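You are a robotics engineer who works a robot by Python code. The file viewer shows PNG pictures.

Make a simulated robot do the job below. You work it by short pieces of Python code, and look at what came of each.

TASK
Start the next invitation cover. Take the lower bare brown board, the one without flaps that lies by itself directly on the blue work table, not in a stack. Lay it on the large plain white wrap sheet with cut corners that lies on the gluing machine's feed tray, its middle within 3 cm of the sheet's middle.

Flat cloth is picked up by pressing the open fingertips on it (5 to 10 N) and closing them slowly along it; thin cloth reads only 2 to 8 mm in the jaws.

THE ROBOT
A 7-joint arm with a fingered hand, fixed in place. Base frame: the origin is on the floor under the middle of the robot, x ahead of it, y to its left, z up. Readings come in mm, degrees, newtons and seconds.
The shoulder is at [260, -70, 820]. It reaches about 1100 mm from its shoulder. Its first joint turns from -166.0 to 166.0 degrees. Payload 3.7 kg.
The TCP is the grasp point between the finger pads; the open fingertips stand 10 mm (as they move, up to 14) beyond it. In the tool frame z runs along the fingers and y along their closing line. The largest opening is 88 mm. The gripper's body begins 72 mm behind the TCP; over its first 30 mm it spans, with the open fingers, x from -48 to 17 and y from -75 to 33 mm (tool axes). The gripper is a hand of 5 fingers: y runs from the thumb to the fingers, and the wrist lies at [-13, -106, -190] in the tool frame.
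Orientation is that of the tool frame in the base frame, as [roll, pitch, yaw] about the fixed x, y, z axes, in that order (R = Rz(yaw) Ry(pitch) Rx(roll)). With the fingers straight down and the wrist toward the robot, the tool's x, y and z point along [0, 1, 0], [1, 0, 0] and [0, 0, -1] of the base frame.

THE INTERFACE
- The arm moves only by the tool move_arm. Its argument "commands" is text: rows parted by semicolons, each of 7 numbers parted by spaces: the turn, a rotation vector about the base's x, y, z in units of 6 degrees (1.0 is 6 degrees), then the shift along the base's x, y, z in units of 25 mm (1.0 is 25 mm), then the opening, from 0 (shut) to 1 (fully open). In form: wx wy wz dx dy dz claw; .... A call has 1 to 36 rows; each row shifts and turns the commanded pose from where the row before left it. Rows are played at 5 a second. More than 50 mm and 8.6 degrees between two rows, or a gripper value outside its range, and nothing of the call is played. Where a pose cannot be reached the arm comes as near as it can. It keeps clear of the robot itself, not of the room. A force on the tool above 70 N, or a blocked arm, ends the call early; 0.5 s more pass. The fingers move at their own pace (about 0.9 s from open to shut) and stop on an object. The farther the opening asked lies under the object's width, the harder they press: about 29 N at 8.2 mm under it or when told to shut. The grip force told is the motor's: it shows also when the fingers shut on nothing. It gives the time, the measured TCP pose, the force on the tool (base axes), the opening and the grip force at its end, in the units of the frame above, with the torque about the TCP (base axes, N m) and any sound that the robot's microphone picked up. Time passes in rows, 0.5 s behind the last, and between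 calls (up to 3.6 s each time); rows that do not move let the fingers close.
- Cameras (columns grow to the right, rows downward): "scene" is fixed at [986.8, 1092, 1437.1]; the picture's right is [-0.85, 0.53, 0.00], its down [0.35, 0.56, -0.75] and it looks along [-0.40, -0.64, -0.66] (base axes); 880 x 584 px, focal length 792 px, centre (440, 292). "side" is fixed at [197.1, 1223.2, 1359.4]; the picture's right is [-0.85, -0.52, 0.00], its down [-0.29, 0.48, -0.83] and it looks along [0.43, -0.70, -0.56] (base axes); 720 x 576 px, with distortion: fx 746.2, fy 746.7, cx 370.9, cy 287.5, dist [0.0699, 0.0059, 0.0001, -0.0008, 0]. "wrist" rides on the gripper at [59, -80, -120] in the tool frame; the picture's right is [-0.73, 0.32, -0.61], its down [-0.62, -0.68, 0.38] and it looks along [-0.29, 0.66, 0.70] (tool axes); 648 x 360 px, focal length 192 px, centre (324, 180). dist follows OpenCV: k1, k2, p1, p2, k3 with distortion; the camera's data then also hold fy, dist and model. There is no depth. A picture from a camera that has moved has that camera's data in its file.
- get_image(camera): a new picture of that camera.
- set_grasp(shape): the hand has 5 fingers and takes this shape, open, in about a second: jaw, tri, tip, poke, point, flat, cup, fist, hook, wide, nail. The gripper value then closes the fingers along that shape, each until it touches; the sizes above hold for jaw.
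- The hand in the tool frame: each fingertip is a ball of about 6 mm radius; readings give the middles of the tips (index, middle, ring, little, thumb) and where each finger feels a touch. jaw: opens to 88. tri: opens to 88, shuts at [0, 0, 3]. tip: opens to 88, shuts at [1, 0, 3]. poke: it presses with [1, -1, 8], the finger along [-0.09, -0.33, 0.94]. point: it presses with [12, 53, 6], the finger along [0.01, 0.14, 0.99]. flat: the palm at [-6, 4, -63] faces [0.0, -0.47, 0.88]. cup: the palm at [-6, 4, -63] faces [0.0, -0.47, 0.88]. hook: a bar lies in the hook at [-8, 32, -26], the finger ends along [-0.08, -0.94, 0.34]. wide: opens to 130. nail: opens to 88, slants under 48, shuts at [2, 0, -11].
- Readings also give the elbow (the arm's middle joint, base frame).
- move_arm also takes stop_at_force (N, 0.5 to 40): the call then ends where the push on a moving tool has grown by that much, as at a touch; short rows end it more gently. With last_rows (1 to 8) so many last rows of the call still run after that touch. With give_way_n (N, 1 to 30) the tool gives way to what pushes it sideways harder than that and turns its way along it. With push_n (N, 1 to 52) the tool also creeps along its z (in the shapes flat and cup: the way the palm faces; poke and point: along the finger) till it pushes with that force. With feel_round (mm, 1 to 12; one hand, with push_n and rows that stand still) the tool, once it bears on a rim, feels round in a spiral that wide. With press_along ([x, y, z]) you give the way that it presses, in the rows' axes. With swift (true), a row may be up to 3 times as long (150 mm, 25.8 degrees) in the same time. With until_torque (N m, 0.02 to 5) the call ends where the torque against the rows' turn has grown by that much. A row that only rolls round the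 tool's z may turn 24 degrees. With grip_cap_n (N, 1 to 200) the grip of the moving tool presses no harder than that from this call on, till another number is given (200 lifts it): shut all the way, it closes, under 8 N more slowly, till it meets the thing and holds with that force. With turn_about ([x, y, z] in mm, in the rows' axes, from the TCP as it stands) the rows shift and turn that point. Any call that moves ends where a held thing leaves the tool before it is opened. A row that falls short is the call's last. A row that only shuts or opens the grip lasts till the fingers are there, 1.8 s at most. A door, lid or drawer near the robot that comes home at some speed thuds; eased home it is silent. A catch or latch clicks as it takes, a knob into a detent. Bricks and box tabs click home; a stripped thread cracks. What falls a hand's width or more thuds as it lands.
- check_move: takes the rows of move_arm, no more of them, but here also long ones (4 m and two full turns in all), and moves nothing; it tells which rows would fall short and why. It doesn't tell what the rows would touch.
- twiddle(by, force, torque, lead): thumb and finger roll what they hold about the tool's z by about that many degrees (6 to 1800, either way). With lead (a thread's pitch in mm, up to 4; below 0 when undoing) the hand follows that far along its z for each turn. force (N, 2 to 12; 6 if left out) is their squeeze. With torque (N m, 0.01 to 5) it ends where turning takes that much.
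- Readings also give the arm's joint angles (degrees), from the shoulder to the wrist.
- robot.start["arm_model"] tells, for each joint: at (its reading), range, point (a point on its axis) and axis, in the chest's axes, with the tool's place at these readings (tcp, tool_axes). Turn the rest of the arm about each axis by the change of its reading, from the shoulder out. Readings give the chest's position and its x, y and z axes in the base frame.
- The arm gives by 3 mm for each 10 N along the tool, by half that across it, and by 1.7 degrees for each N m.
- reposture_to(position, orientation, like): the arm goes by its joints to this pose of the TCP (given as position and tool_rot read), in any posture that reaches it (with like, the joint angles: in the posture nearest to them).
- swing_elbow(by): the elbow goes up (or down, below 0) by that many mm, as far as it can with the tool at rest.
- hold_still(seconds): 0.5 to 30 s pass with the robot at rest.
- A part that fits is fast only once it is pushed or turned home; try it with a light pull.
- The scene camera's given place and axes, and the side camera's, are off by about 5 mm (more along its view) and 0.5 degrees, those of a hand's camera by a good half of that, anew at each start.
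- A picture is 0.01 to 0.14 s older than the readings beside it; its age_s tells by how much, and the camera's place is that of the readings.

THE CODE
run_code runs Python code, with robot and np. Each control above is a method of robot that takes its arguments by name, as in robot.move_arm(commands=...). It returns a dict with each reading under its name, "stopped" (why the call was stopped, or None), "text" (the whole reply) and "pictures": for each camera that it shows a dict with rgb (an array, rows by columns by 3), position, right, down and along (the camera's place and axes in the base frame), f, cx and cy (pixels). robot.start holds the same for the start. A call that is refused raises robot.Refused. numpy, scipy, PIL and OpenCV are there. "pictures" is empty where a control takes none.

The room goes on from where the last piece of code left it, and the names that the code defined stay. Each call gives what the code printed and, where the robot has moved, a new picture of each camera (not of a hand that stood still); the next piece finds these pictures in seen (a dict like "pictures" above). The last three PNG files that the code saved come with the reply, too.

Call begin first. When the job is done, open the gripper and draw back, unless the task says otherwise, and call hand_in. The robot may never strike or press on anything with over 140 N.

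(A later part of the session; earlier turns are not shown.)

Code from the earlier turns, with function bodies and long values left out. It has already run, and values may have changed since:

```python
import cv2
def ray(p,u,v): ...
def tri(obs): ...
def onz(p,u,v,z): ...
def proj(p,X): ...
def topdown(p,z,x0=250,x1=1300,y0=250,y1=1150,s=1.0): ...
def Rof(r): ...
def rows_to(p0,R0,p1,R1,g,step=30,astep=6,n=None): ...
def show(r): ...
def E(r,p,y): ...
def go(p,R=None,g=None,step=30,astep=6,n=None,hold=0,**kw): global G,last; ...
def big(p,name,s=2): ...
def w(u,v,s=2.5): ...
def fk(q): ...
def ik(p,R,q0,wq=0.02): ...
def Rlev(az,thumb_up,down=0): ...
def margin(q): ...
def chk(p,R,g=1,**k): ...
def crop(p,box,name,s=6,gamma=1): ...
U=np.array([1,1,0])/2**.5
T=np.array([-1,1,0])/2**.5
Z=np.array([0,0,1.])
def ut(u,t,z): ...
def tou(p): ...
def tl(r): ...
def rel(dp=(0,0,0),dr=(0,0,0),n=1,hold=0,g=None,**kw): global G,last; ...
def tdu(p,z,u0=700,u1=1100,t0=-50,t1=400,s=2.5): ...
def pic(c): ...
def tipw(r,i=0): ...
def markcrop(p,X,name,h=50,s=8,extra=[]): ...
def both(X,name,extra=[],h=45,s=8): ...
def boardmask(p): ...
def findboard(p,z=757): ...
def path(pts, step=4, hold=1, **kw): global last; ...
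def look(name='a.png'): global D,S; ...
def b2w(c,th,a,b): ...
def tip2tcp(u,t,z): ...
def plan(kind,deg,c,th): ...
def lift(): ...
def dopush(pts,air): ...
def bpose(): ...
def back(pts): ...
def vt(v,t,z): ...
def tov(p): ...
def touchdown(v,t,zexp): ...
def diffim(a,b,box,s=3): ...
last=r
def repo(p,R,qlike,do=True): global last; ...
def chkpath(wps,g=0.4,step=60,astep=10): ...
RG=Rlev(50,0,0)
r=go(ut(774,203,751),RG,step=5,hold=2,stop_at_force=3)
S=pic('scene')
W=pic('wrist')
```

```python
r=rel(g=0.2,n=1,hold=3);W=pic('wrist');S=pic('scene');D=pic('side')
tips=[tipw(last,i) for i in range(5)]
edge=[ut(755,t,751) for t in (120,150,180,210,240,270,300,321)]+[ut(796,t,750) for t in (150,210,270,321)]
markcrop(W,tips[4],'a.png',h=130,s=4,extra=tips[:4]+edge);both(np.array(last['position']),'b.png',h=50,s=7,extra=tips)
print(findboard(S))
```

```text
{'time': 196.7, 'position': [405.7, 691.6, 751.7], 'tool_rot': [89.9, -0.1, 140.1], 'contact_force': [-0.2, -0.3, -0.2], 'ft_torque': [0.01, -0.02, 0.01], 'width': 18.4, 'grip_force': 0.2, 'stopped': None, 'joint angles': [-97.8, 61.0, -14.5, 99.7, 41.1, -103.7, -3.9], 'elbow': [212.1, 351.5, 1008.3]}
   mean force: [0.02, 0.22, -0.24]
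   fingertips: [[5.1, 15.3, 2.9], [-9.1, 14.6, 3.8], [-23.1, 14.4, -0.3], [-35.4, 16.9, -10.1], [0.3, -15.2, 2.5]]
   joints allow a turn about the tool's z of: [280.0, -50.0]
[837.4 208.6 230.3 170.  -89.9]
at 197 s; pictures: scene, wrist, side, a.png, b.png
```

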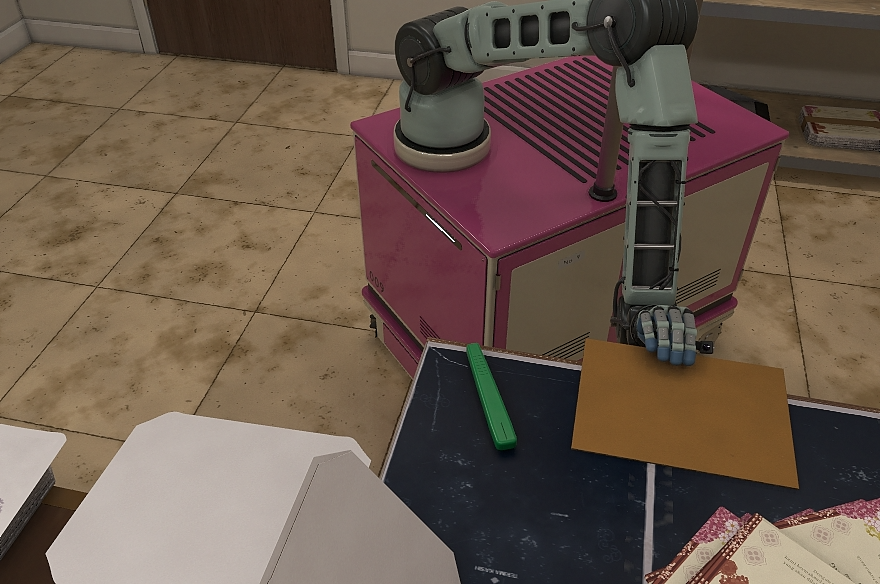

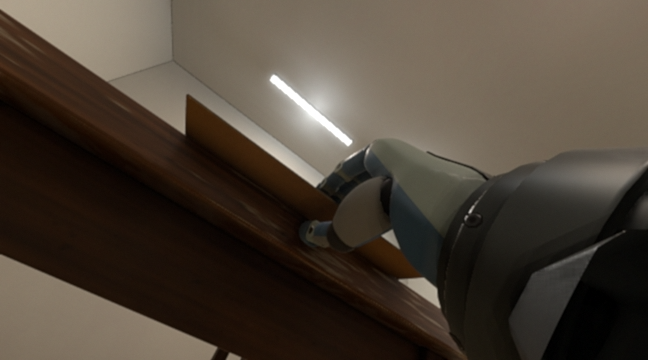

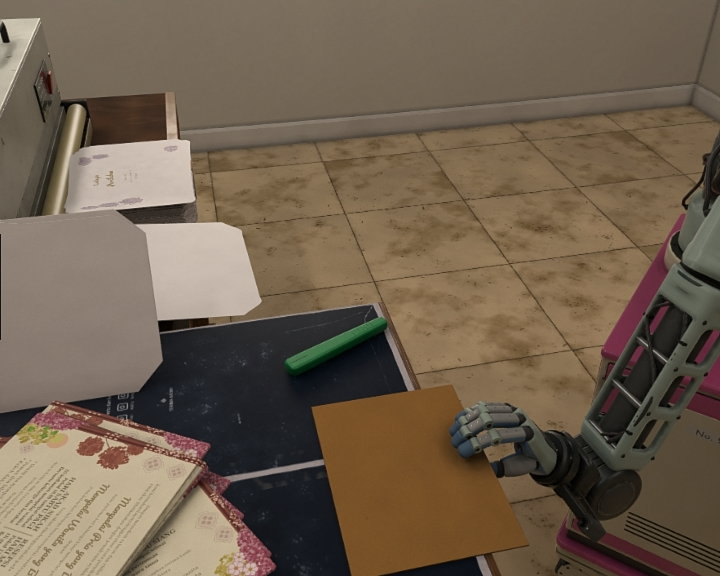

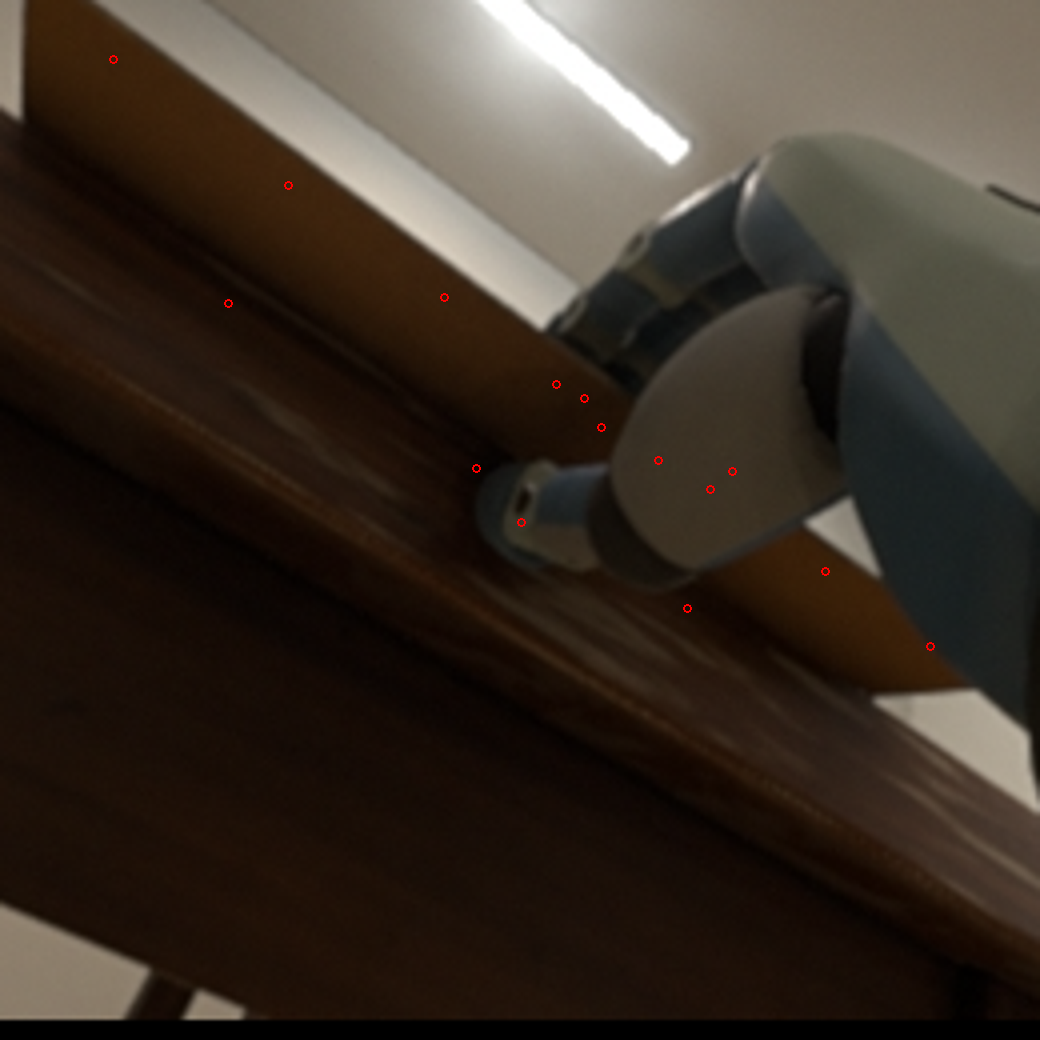

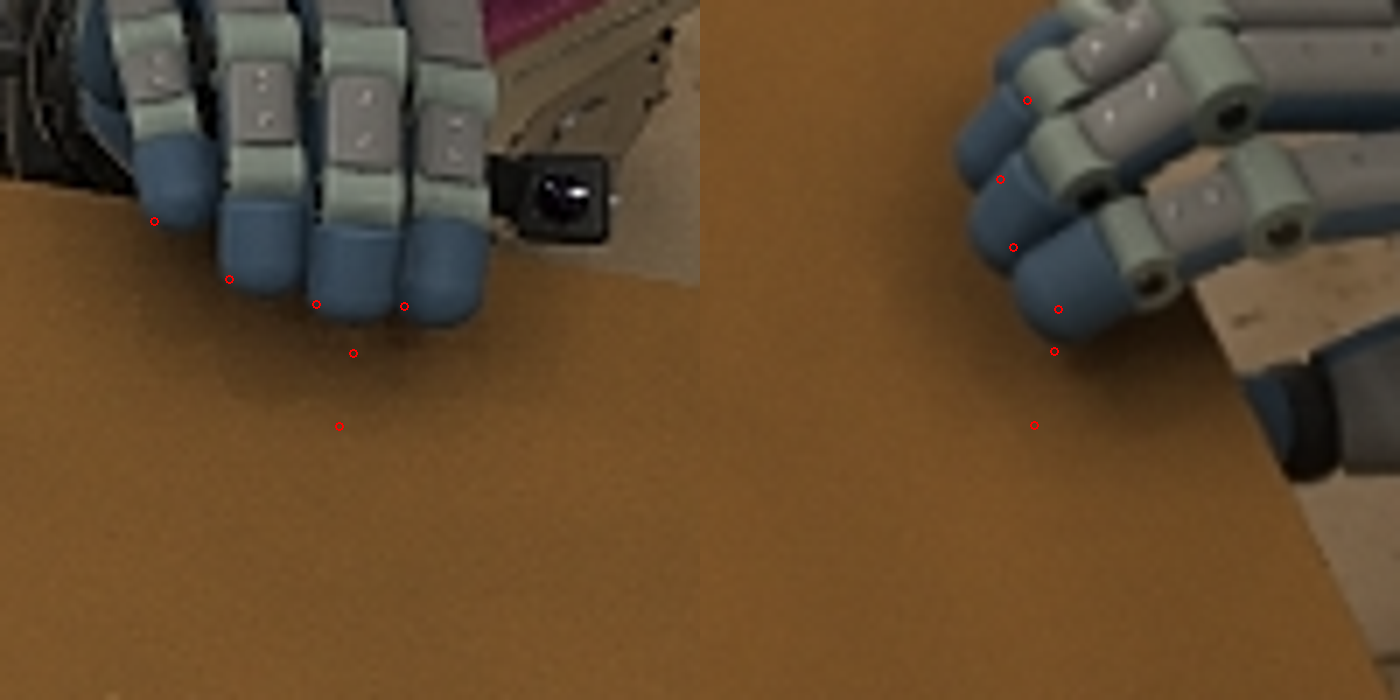

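```python
rel(dp=(0,0,1),n=1,hold=1)
rows=[f'0 0 0 0 0 0 {g}' for g in (0.15,0.10,0.05,0,0,0,0)]
r=robot.move_arm(commands=';'.join(rows),grip_cap_n=16);last=r;G=0;show(r);tl(r)
S=pic('scene');D=pic('side');W=pic('wrist');print(findboard(S),findboard(D));crop(W,(150,70,450,330),'a.png',4,0.6)
```

```text
{'time': 197.2, 'position': [405.1, 691.4, 751.0], 'tool_rot': [89.9, -0.1, 140.1], 'contact_force': [-0.2, 0.2, -0.2], 'ft_torque': [-0.01, -0.03, 0.01], 'width': 18.4, 'grip_force': 0.1, 'stopped': None, 'joint angles': [-97.7, 60.9, -14.6, 99.8, 41.1, -103.7, -3.8], 'elbow': [213.9, 356.3, 1011.2]}
   fingertips: [[5.1, 15.3, 2.9], [-9.1, 14.6, 3.8], [-23.1, 14.4, -0.3], [-35.4, 16.9, -10.1], [0.3, -15.2, 2.5]]
   joints allow a turn about the tool's z of: [280.0, -50.0]
{'time': 199.6, 'position': [405.1, 691.5, 750.9], 'tool_rot': [89.9, 0.0, 140.3], 'contact_force': [-0.6, 0.3, -0.5], 'ft_torque': [-0.01, -0.02, 0.03], 'width': 5.5, 'grip_force': 16.1, 'stopped': None, 'joint angles': [-97.7, 60.9, -14.6, 99.8, 41.0, -103.7, -3.9], 'elbow': [213.9, 356.3, 1011.2]}
   mean force: [-0.1, 0.15, 0.14]
   fingertips: [[4.9, 5.5, 2.0], [-10.5, 7.1, 2.6], [-22.8, 6.4, -0.1], [-35.2, 6.5, -10.5], [1.2, -2.6, 0.5]]
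   touch: [[6.1, 2.6, 1.7], [-8.9, 2.3, 1.9], [-23.4, 1.9, -0.2], [-35.5, 1.8, -11.2], [0.3, -0.3, -0.4]]
   joints allow a turn about the tool's z of: [280.0, -50.0]
[834.5 208.6 233.9 171.1  89.7] [835.7 203.2 230.5 171.2  88.4]
at 200 s; pictures: scene, wrist, side, a.png
```

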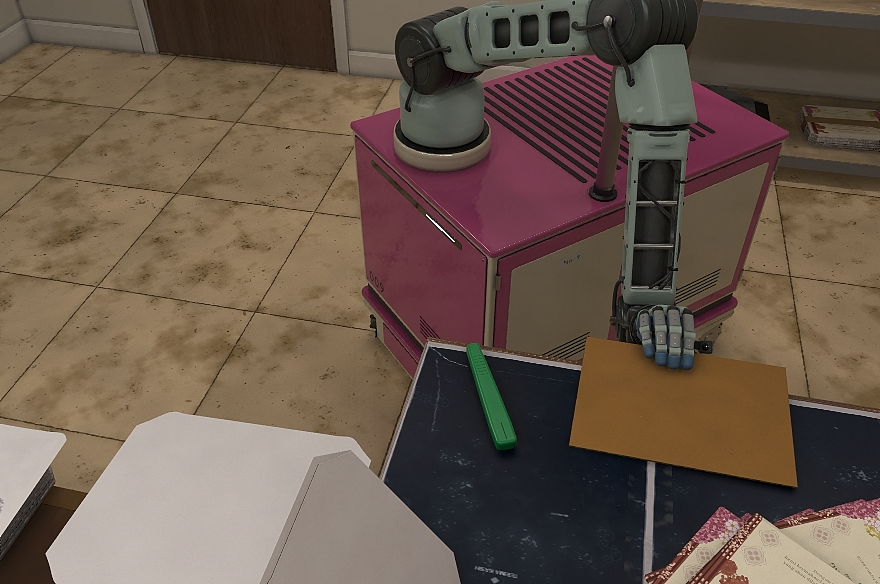

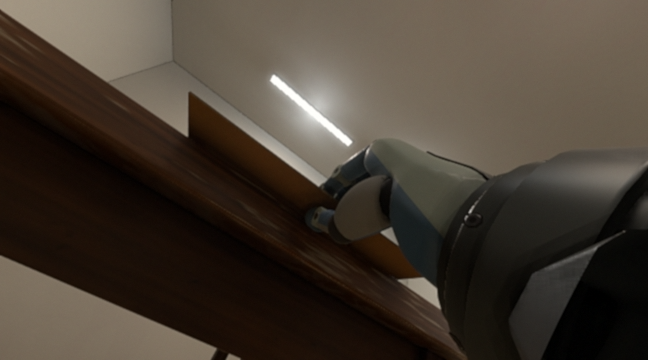

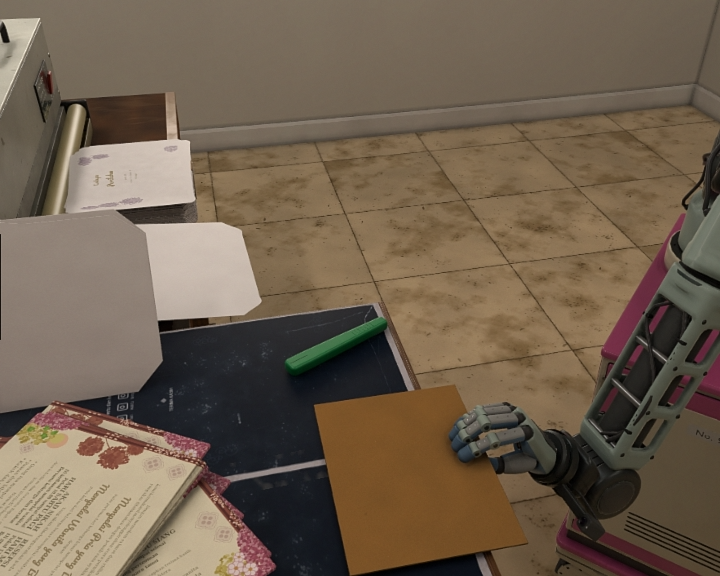

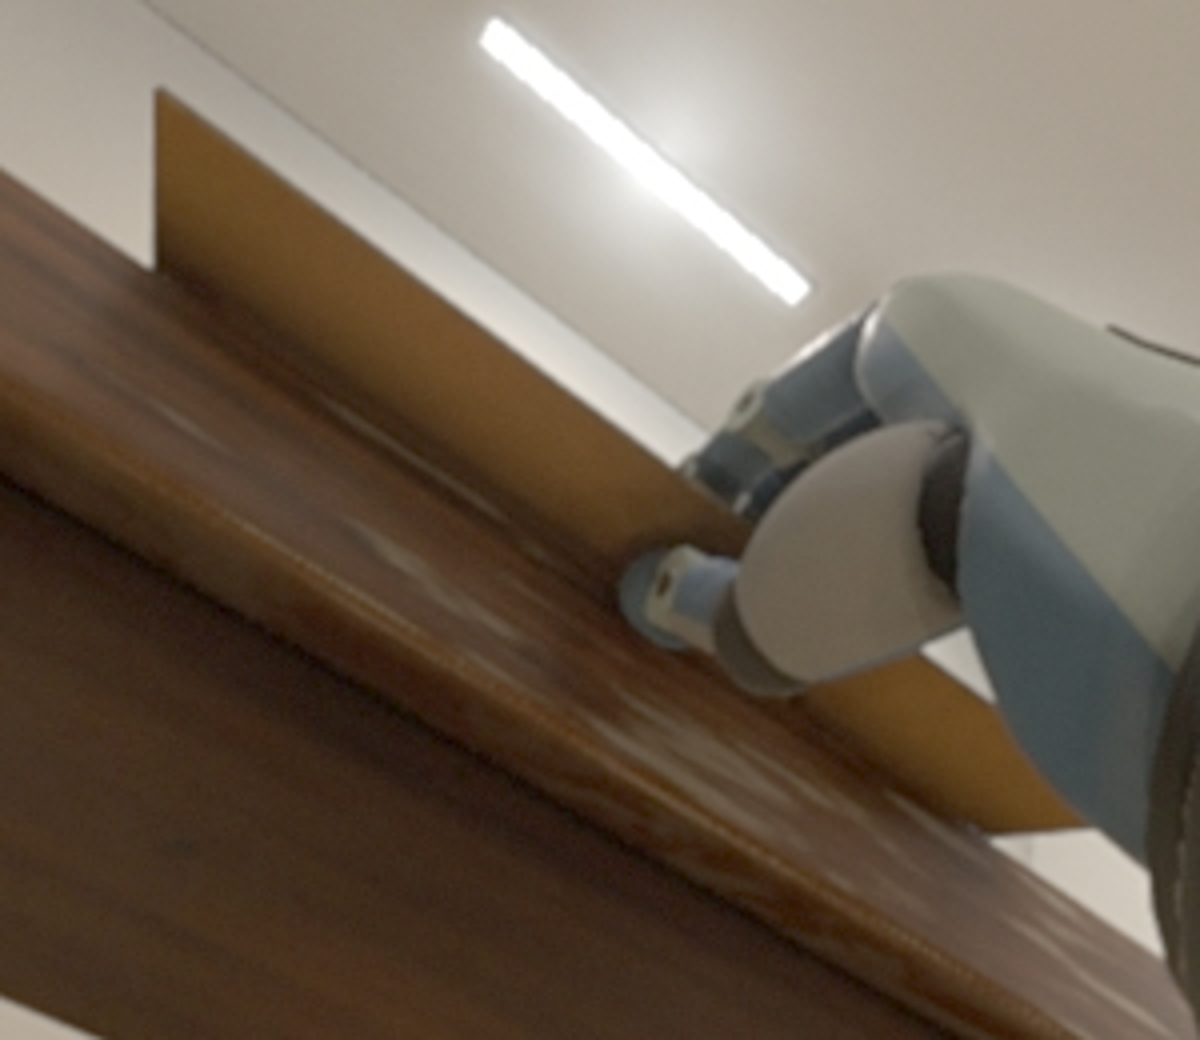

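```python
r=rel(dp=(0,0,25),n=6,hold=3)
S=pic('scene');D=pic('side');big(S,'a.png',2);big(D,'b.png',2)
def corners(p):
    m=boardmask(p);n,lab,stt,_=cv2.connectedComponentsWithStats(m)
    i=1+np.argmax(stt[1:,4]);cs,_=cv2.findContours((lab==i).astype(np.uint8),cv2.RETR_EXTERNAL,cv2.CHAIN_APPROX_NONE)
    h=cv2.convexHull(max(cs,key=len));return cv2.approxPolyDP(h,5,True)[:,0]+0.5
print(corners(S),corners(D))
```

```text
{'time': 201.6, 'position': [403.0, 692.2, 777.7], 'tool_rot': [90.0, 0.0, 140.2], 'contact_force': [-0.4, 0.5, -0.4], 'ft_torque': [-0.01, -0.07, 0.02], 'width': 4.2, 'grip_force': 16.1, 'stopped': None, 'joint angles': [-98.0, 58.2, -14.9, 100.9, 40.3, -102.5, -4.8], 'elbow': [210.3, 346.7, 1035.0]}
   mean force: [0.03, 0.1, -0.22]
   fingertips: [[4.0, 6.9, 3.1], [-9.9, 6.8, 2.1], [-22.8, 6.4, -0.1], [-35.7, 5.9, -9.6], [1.2, -2.6, 0.5]]
   touch: [[4.0, 3.2, 2.3], [-9.6, 2.3, 2.8], [-23.3, 1.1, -0.2], [-34.9, 1.9, -11.1], [0.5, 1.1, 0.6]]
   joints allow a turn about the tool's z of: [280.0, -50.0]
[[591.5 323.5]
 [794.5 348.5]
 [798.5 478.5]
 [571.5 441.5]] [[457.5 371.5]
 [528.5 521.5]
 [351.5 566.5]
 [318.5 405.5]]
at 202 s; pictures: scene, wrist, side, a.png, b.png
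```

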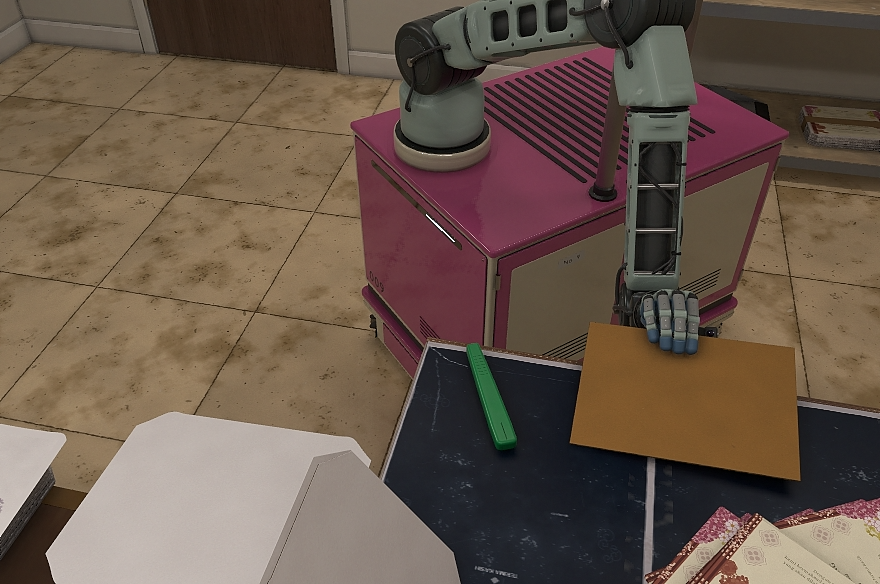

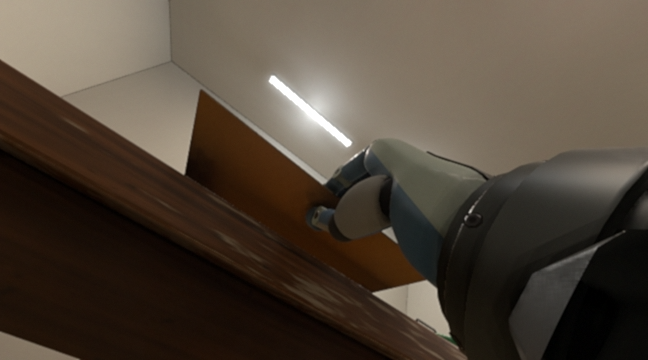

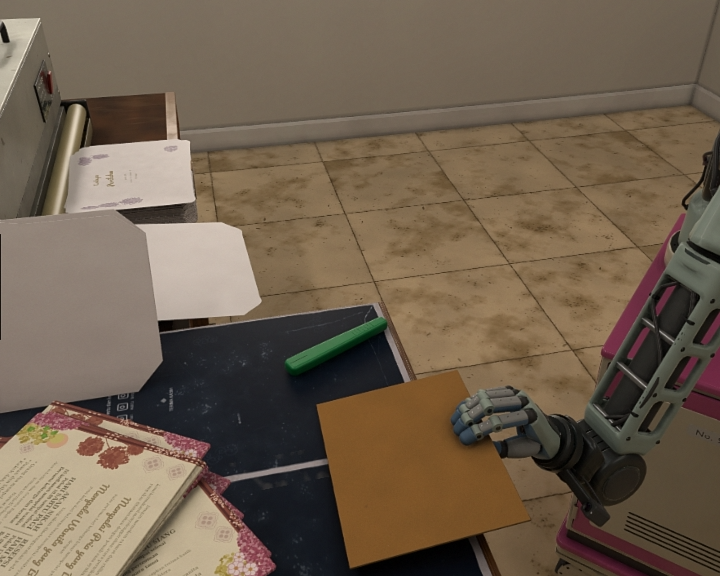

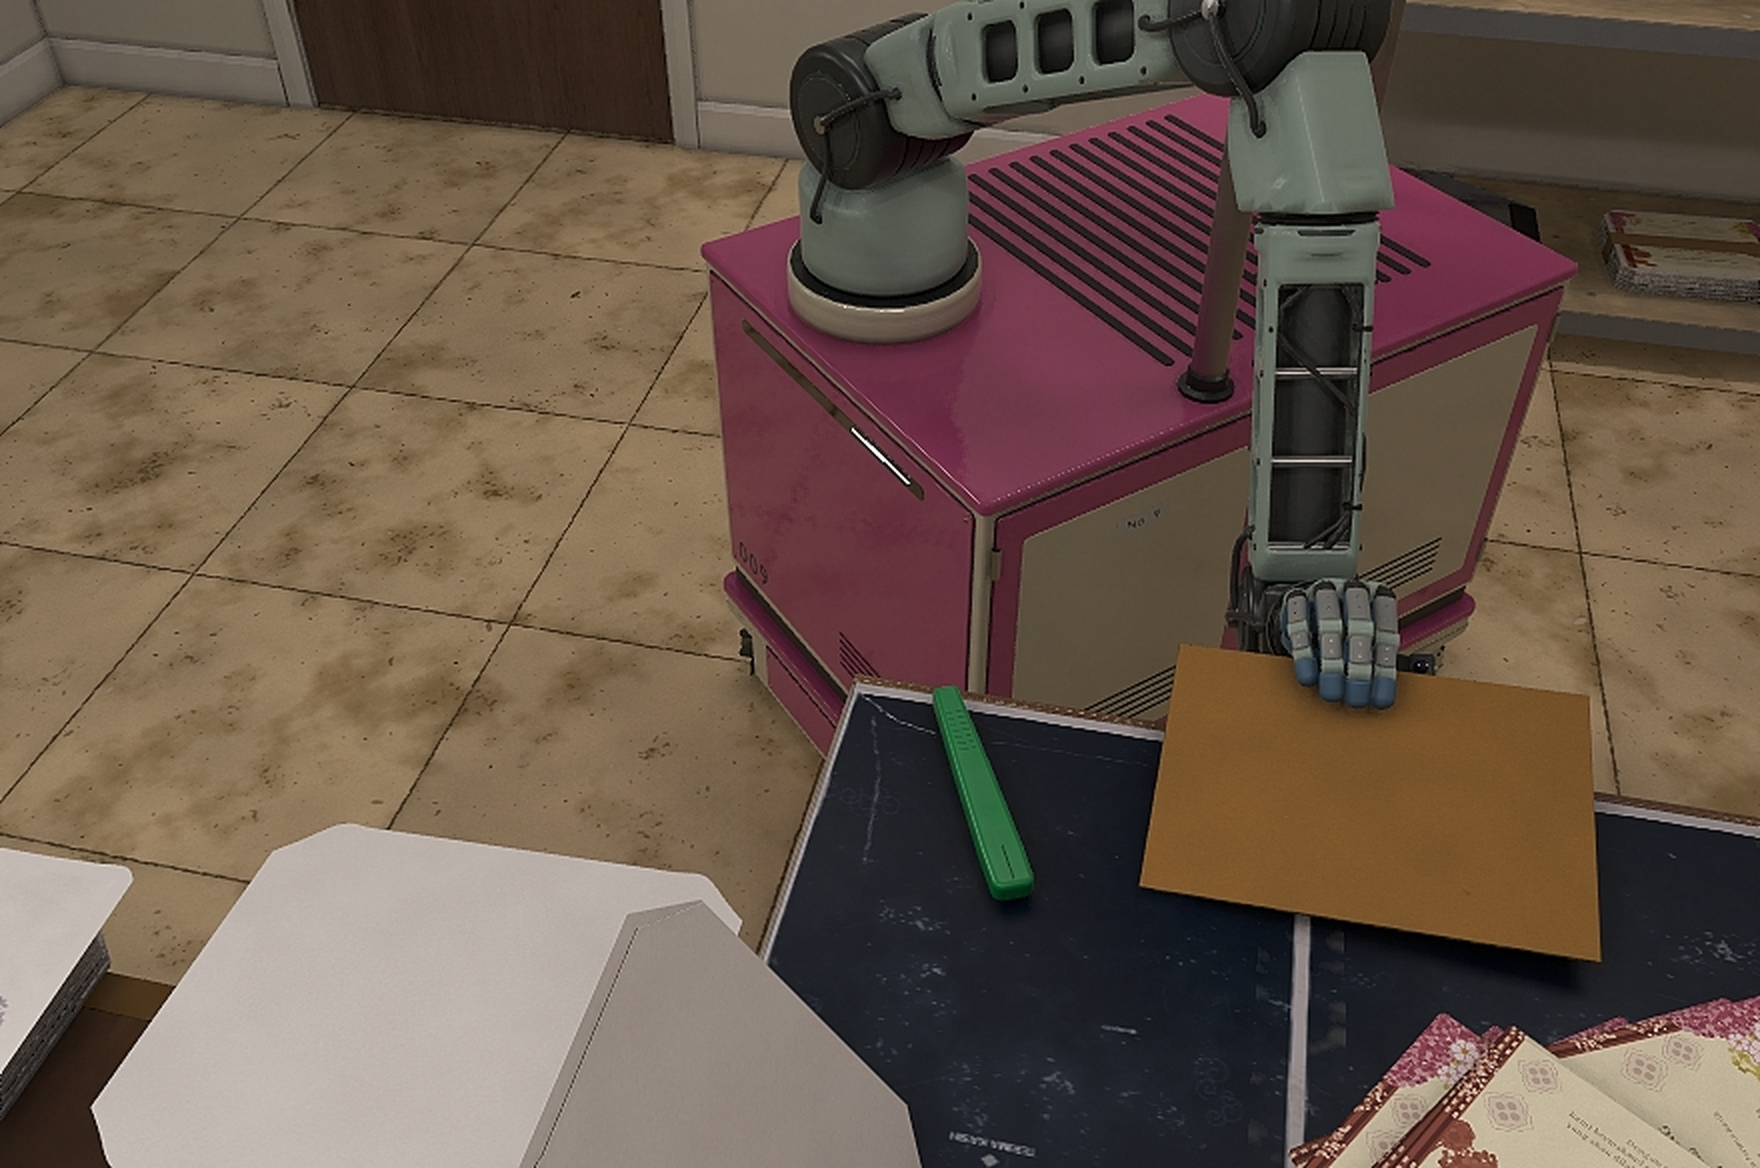

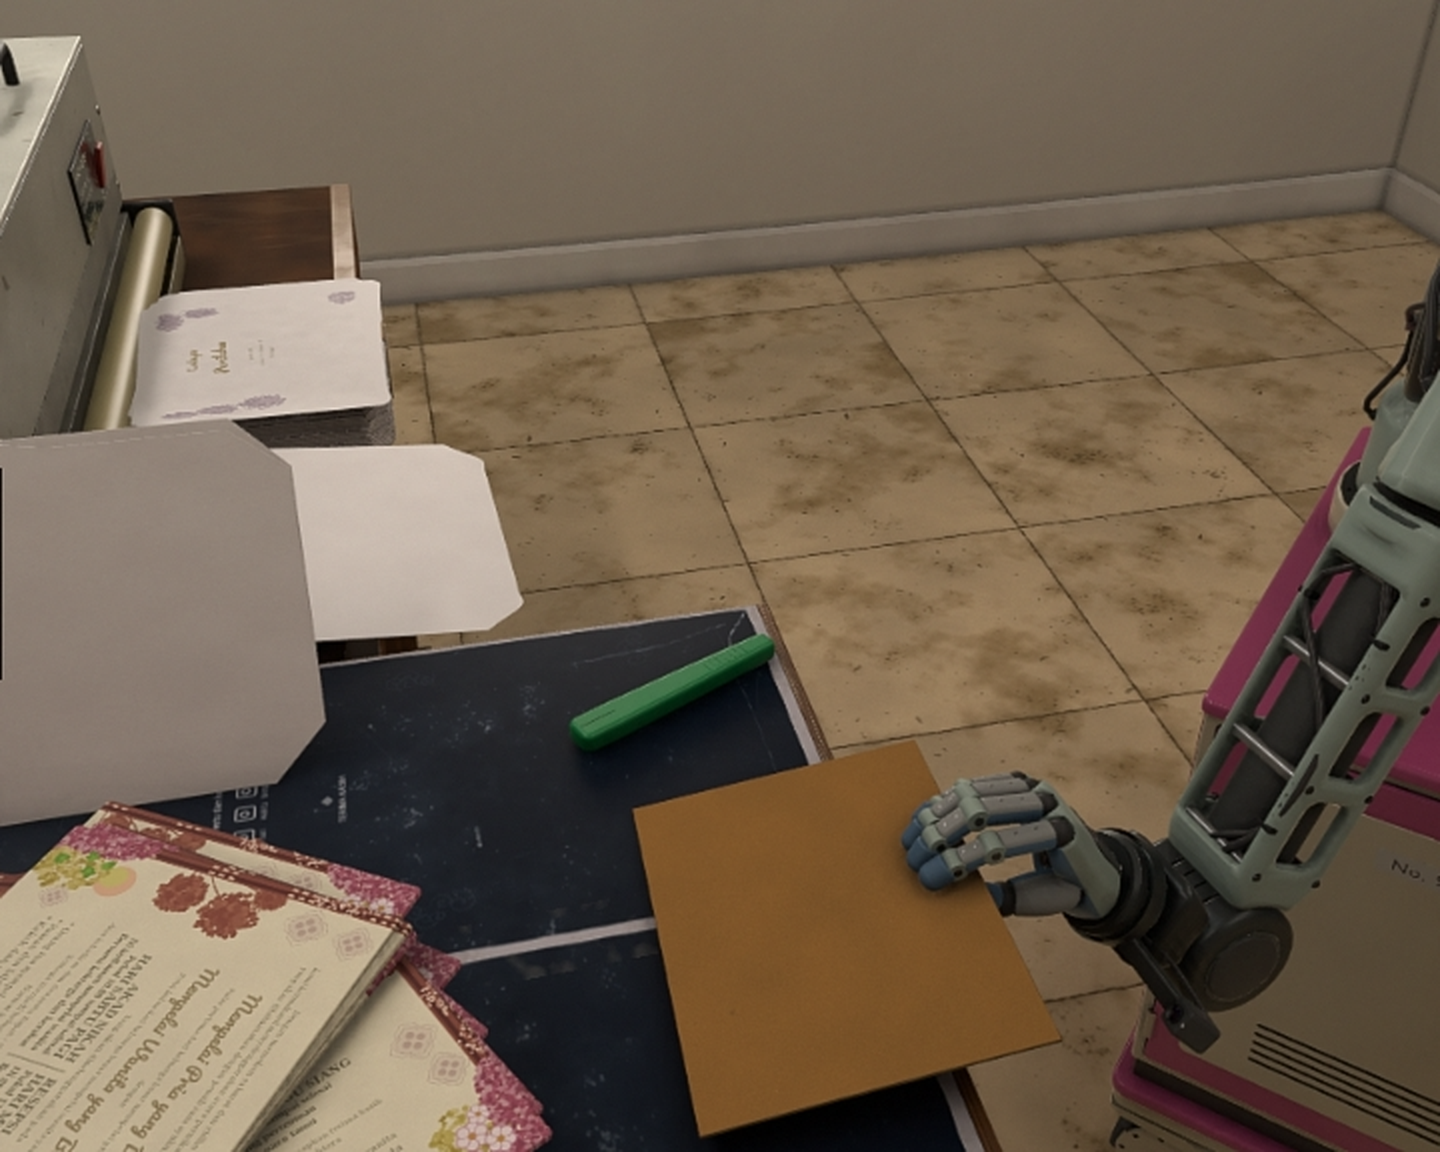

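```python
def board3d():
    global S,D
    S=pic('scene');D=pic('side');cs,cd=corners(S),corners(D)
    out=[]
    for a in cs:
        best=min(((tri([(S,*a),(D,*b)]),b) for b in cd),key=lambda x:x[0][1][0]+0.02*abs(x[0][0][2]-last['position'][2]))
        X,e=best[0];X=X+3*U-1*T-5*Z
        out.append(X);print(tou(X),e,'tool',Rof(last).inv().apply(X-np.array(last['position'])))
    return np.array(out)
B=board3d()
r=rel(dp=(0,0,25),n=5,hold=2);B=board3d()
r=robot.hold_still(seconds=4);last=r;tl(r);B=board3d()
```

```text
[751.6  95.1 775. ] [0.7, 0.7] tool [-106.9   -2.7  -32.6]
[762.8 323.5 792.2] [1.1, 1.1] tool [119.5  14.5  -0.8]
[926.6 317.3 768.1] [0.2, 0.2] tool [ 98.5  -9.6 161.7]
[918.   90.3 752.8] [0.8, 0.8] tool [-126.8  -24.9  132.6]
{'time': 203.1, 'position': [404.7, 691.2, 802.0], 'tool_rot': [90.0, 0.0, 140.0], 'contact_force': [-0.5, 0.7, -0.5], 'ft_torque': [0.01, -0.03, 0.04], 'width': 4.8, 'grip_force': 15.6, 'stopped': None, 'joint angles': [-99.0, 55.5, -16.1, 102.1, 40.2, -100.6, -5.4], 'elbow': [208.0, 334.8, 1051.0]}
   mean force: [-0.25, -0.06, -0.29]
   fingertips: [[4.0, 6.9, 3.1], [-9.4, 6.1, 1.9], [-23.2, 6.0, -0.3], [-36.2, 4.7, -9.9], [1.2, -2.6, 0.5]]
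   touch: [[3.6, 4.1, 2.1], [-8.3, 1.3, 1.0], [-21.5, 0.3, -0.8], [-35.0, 0.7, -10.9], [0.7, 1.5, 1.2]]
   joints allow a turn about the tool's z of: [290.0, -50.0]
[747.4  95.5 796.6] [1.3, 1.3] tool [-104.3   -5.4  -36.7]
[765.4 322.1 826. ] [0.9, 0.9] tool [119.9  24.    1. ]
[927.6 314.1 782.1] [0.4, 0.4] tool [ 97.8 -19.9 161.9]
[909.   90.2 753.1] [1.5, 1.5] tool [-123.6  -48.9  123.8]
   mean force: [0.12, 0.01, -0.42]
   fingertips: [[5.5, 6.9, 2.0], [-9.4, 6.1, 1.9], [-23.0, 5.6, 0.5], [-35.8, 7.7, -10.2], [1.2, -2.6, 0.5]]
   touch: [[4.6, 4.2, 2.6], [-8.4, 1.8, 0.9], [-23.2, 0.9, -0.8], [-35.8, 2.0, -11.8], [-0.4, 0.7, 1.3]]
[748.8  95.  801. ] [1.3, 1.3] tool [-104.8   -1.   -35.8]
[765.3 323.2 822.6] [1.3, 1.3] tool [121.   20.6   1.3]
[924.7 316.1 772.4] [0.6, 0.6] tool [ 99.5 -29.6 159.4]
[909.8  90.5 752.9] [0.7, 0.7] tool [-123.8  -49.1  124.1]
at 207 s; pictures: scene, wrist, side
```

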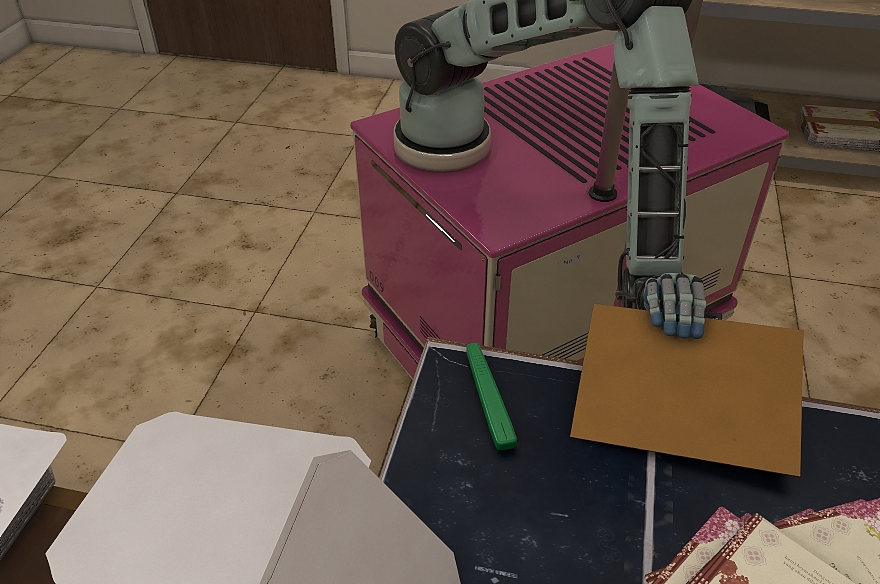

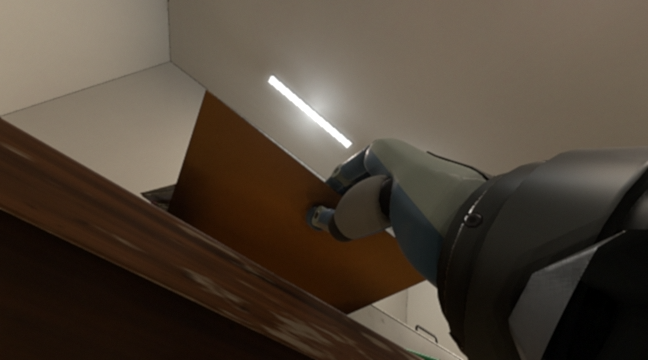

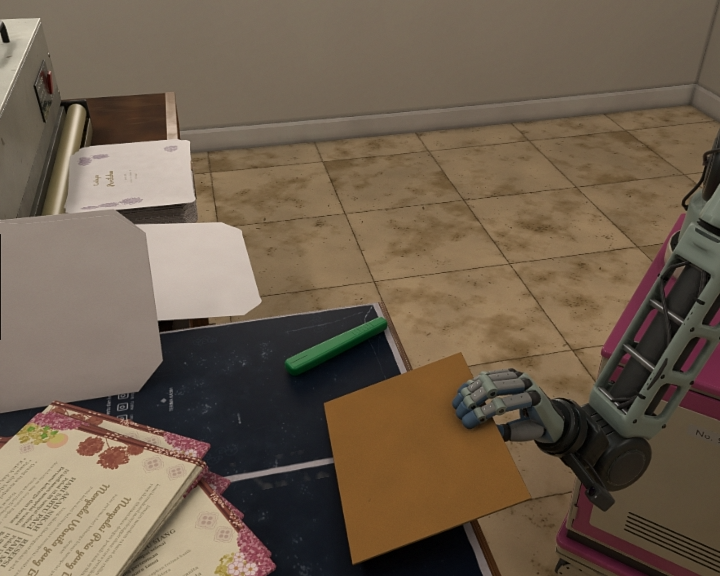

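```python
r=go(ut(775,203,755),RG,step=6,hold=2);tl(r)
r=rel(n=1,hold=4,grip_cap_n=200)
B=board3d()
r=go(ut(775,203,800),RG,step=6,hold=2);tl(r);B=board3d()
```

```text
{'time': 209.2, 'position': [405.6, 691.9, 754.6], 'tool_rot': [90.0, 0.1, 140.1], 'contact_force': [-0.4, 0.5, 0.0], 'ft_torque': [-0.01, -0.02, -0.02], 'width': 5.6, 'grip_force': 15.9, 'stopped': None, 'joint angles': [-98.1, 60.5, -15.0, 100.0, 41.2, -103.3, -3.9], 'elbow': [213.1, 352.8, 1015.0]}
   mean force: [0.16, -0.38, -0.27]
   fingertips: [[2.7, 5.4, 1.5], [-9.4, 6.1, 1.9], [-24.6, 6.2, 1.0], [-35.1, 6.3, -9.7], [-0.5, -4.2, 1.0]]
   touch: [[3.1, 2.7, 0.8], [-9.4, 1.5, 2.3], [-22.9, 1.7, 1.2], [-34.6, 1.5, -10.0], [-0.2, 0.0, 1.4]]
   joints allow a turn about the tool's z of: [280.0, -50.0]
{'time': 210.3, 'position': [405.7, 691.9, 754.8], 'tool_rot': [90.0, 0.1, 140.2], 'contact_force': [0.1, 0.8, 0.3], 'ft_torque': [-0.02, -0.06, 0.01], 'width': 3.8, 'grip_force': 28.9, 'stopped': None, 'joint angles': [-98.1, 60.5, -15.0, 100.0, 41.2, -103.3, -4.0], 'elbow': [213.1, 352.8, 1015.0]}
   mean force: [0.08, 0.17, 0.01]
   fingertips: [[4.5, 4.2, 1.4], [-9.4, 6.1, 1.9], [-22.7, 5.2, 0.8], [-35.2, 5.0, -11.9], [-0.2, -2.2, 1.2]]
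   touch: [[4.5, 1.6, 2.2], [-9.0, 2.0, 1.5], [-21.8, 0.6, 1.0], [-35.0, 0.8, -10.9], [0.3, 0.4, 1.1]]
   joints allow a turn about the tool's z of: [280.0, -50.0]
[751.6  94.  752.5] [1.7, 1.7] tool [-105.7   -2.5  -34.3]
[762.2 322.9 762.5] [0.7, 0.7] tool [121.3   7.9  -3. ]
[930.6 313.6 762.6] [0.4, 0.4] tool [ 96.7   8.  163.9]
[917.5  87.2 751.4] [0.8, 0.8] tool [-127.6   -3.7  130.4]
{'time': 212.4, 'position': [404.1, 691.6, 801.4], 'tool_rot': [90.2, 0.1, 139.6], 'contact_force': [0.3, -0.6, -1.2], 'ft_torque': [-0.02, -0.03, 0.05], 'width': 3.5, 'grip_force': 29.3, 'stopped': None, 'joint angles': [-98.6, 55.5, -15.4, 102.0, 40.3, -100.9, -6.2], 'elbow': [211.6, 334.6, 1049.8]}
   mean force: [-0.11, -0.16, -0.11]
   fingertips: [[4.2, 6.1, 3.0], [-9.4, 6.1, 1.9], [-23.0, 3.8, 0.5], [-34.7, 6.5, -11.9], [2.6, -1.8, 0.2]]
   touch: [[5.3, 3.7, 2.4], [-7.7, 2.2, 1.9], [-22.2, -0.8, -1.2], [-33.8, 0.9, -12.2], [0.7, 1.6, 0.7]]
   joints allow a turn about the tool's z of: [290.0, -50.0]
[747.4  95.5 796.6] [1.3, 1.3] tool [-105.3   -5.1  -35.9]
[765.8 323.9 823.4] [1.1, 1.1] tool [120.9  22.2   0.6]
[925.3 315.6 777.8] [0.4, 0.4] tool [ 99.9 -22.9 159.1]
[908.5  90.5 752.7] [0.5, 0.5] tool [-123.1  -48.5  124.4]
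at 212 s; pictures: scene, wrist, side
```

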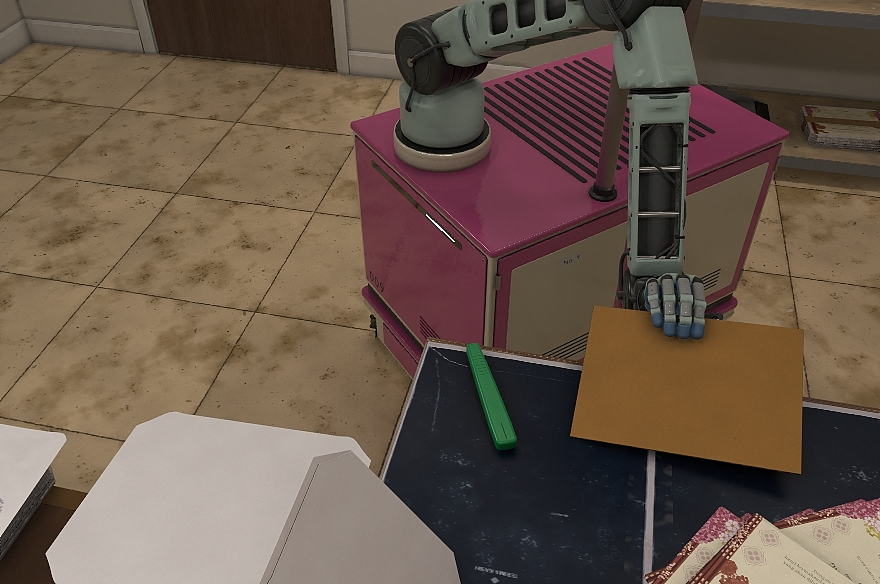

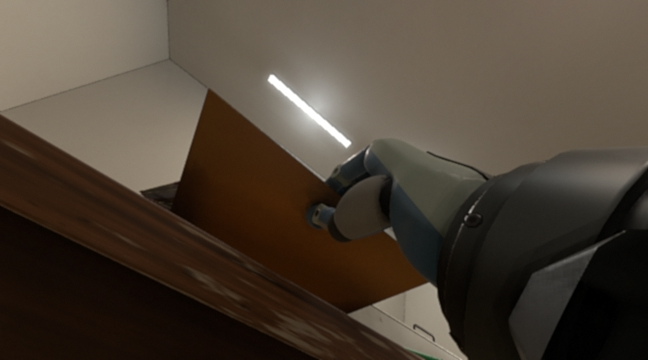

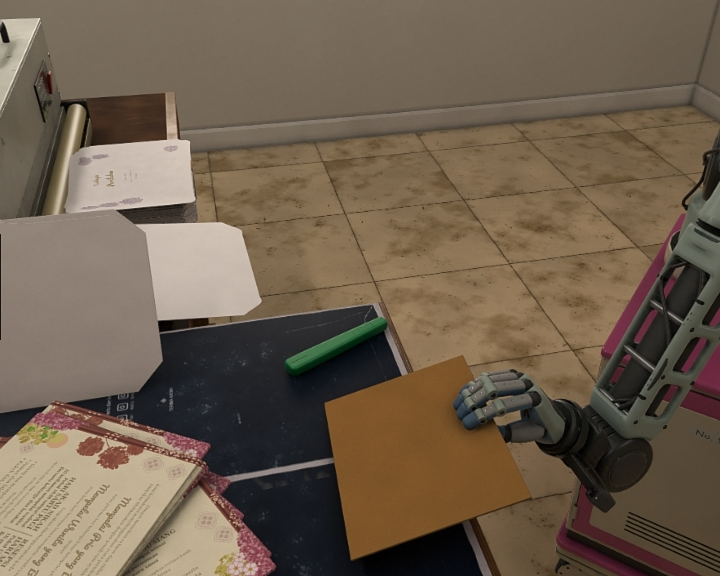

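```python
for z in (820,840):
    r=go(ut(775,203,z),RG,step=5,hold=3);tl(r);B=board3d()
    if r['stopped']: break
W=pic('wrist');crop(W,(150,70,450,330),'a.png',4,0.6);both(np.array(last['position']),'b.png',h=50,s=7)
```

```text
{'time': 213.9, 'position': [403.8, 692.1, 820.3], 'tool_rot': [89.8, -0.1, 140.1], 'contact_force': [-0.5, 1.2, -1.1], 'ft_torque': [-0.01, 0.03, 0.03], 'width': 3.5, 'grip_force': 28.9, 'stopped': None, 'joint angles': [-98.8, 53.7, -15.7, 102.5, 39.3, -100.2, -6.5], 'elbow': [210.5, 325.3, 1064.4]}
   mean force: [-0.11, 0.69, -0.34]
   fingertips: [[4.9, 7.2, 1.9], [-9.4, 6.1, 1.9], [-23.0, 3.8, 0.5], [-35.3, 6.1, -10.0], [2.6, -1.8, 0.2]]
   touch: [[5.9, 4.7, 2.7], [-8.5, 2.2, 1.4], [-22.8, 0.2, -1.3], [-32.9, 1.4, -12.2], [1.1, 1.1, 0.3]]
   joints allow a turn about the tool's z of: [290.0, -50.0]
[747.8  96.8 814.4] [1.0, 1.0] tool [-104.2   -5.6  -36.5]
[766.  323.8 849.1] [1.2, 1.2] tool [120.3  28.6   1.9]
[921.7 320.1 789.4] [0.6, 0.6] tool [102.7 -31.6 156.5]
[904.9  95.  755.5] [1.0, 1.0] tool [-120.   -65.   119.5]
{'time': 215.4, 'position': [404.2, 692.3, 838.7], 'tool_rot': [89.8, -0.1, 140.1], 'contact_force': [-0.2, -0.1, -1.2], 'ft_torque': [-0.02, 0.04, -0.01], 'width': 3.3, 'grip_force': 28.8, 'stopped': None, 'joint angles': [-98.9, 51.7, -16.0, 103.0, 38.7, -99.0, -7.3], 'elbow': [209.9, 316.3, 1079.8]}
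   mean force: [0.02, 0.08, -0.83]
   fingertips: [[4.9, 7.2, 1.9], [-8.8, 5.0, 1.0], [-23.0, 3.8, 0.5], [-35.3, 5.2, -9.9], [2.6, -1.8, 0.2]]
   touch: [[5.7, 3.6, 1.1], [-7.8, 2.2, 0.4], [-21.3, 0.2, -0.8], [-33.5, 0.9, -12.1], [0.7, 0.4, 1.1]]
   joints allow a turn about the tool's z of: [290.0, -50.0]
[748.6  95.7 833. ] [0.6, 0.6] tool [-105.2   -5.4  -36.3]
[765.3 322.3 867.8] [0.6, 0.6] tool [119.1  28.9   0.6]
[922.2 319.1 808.7] [0.5, 0.5] tool [101.9 -30.7 156.4]
[906.6  95.  775.9] [1.0, 1.0] tool [-120.   -63.   120.8]
at 215 s; pictures: scene, wrist, side, a.png, b.png
```

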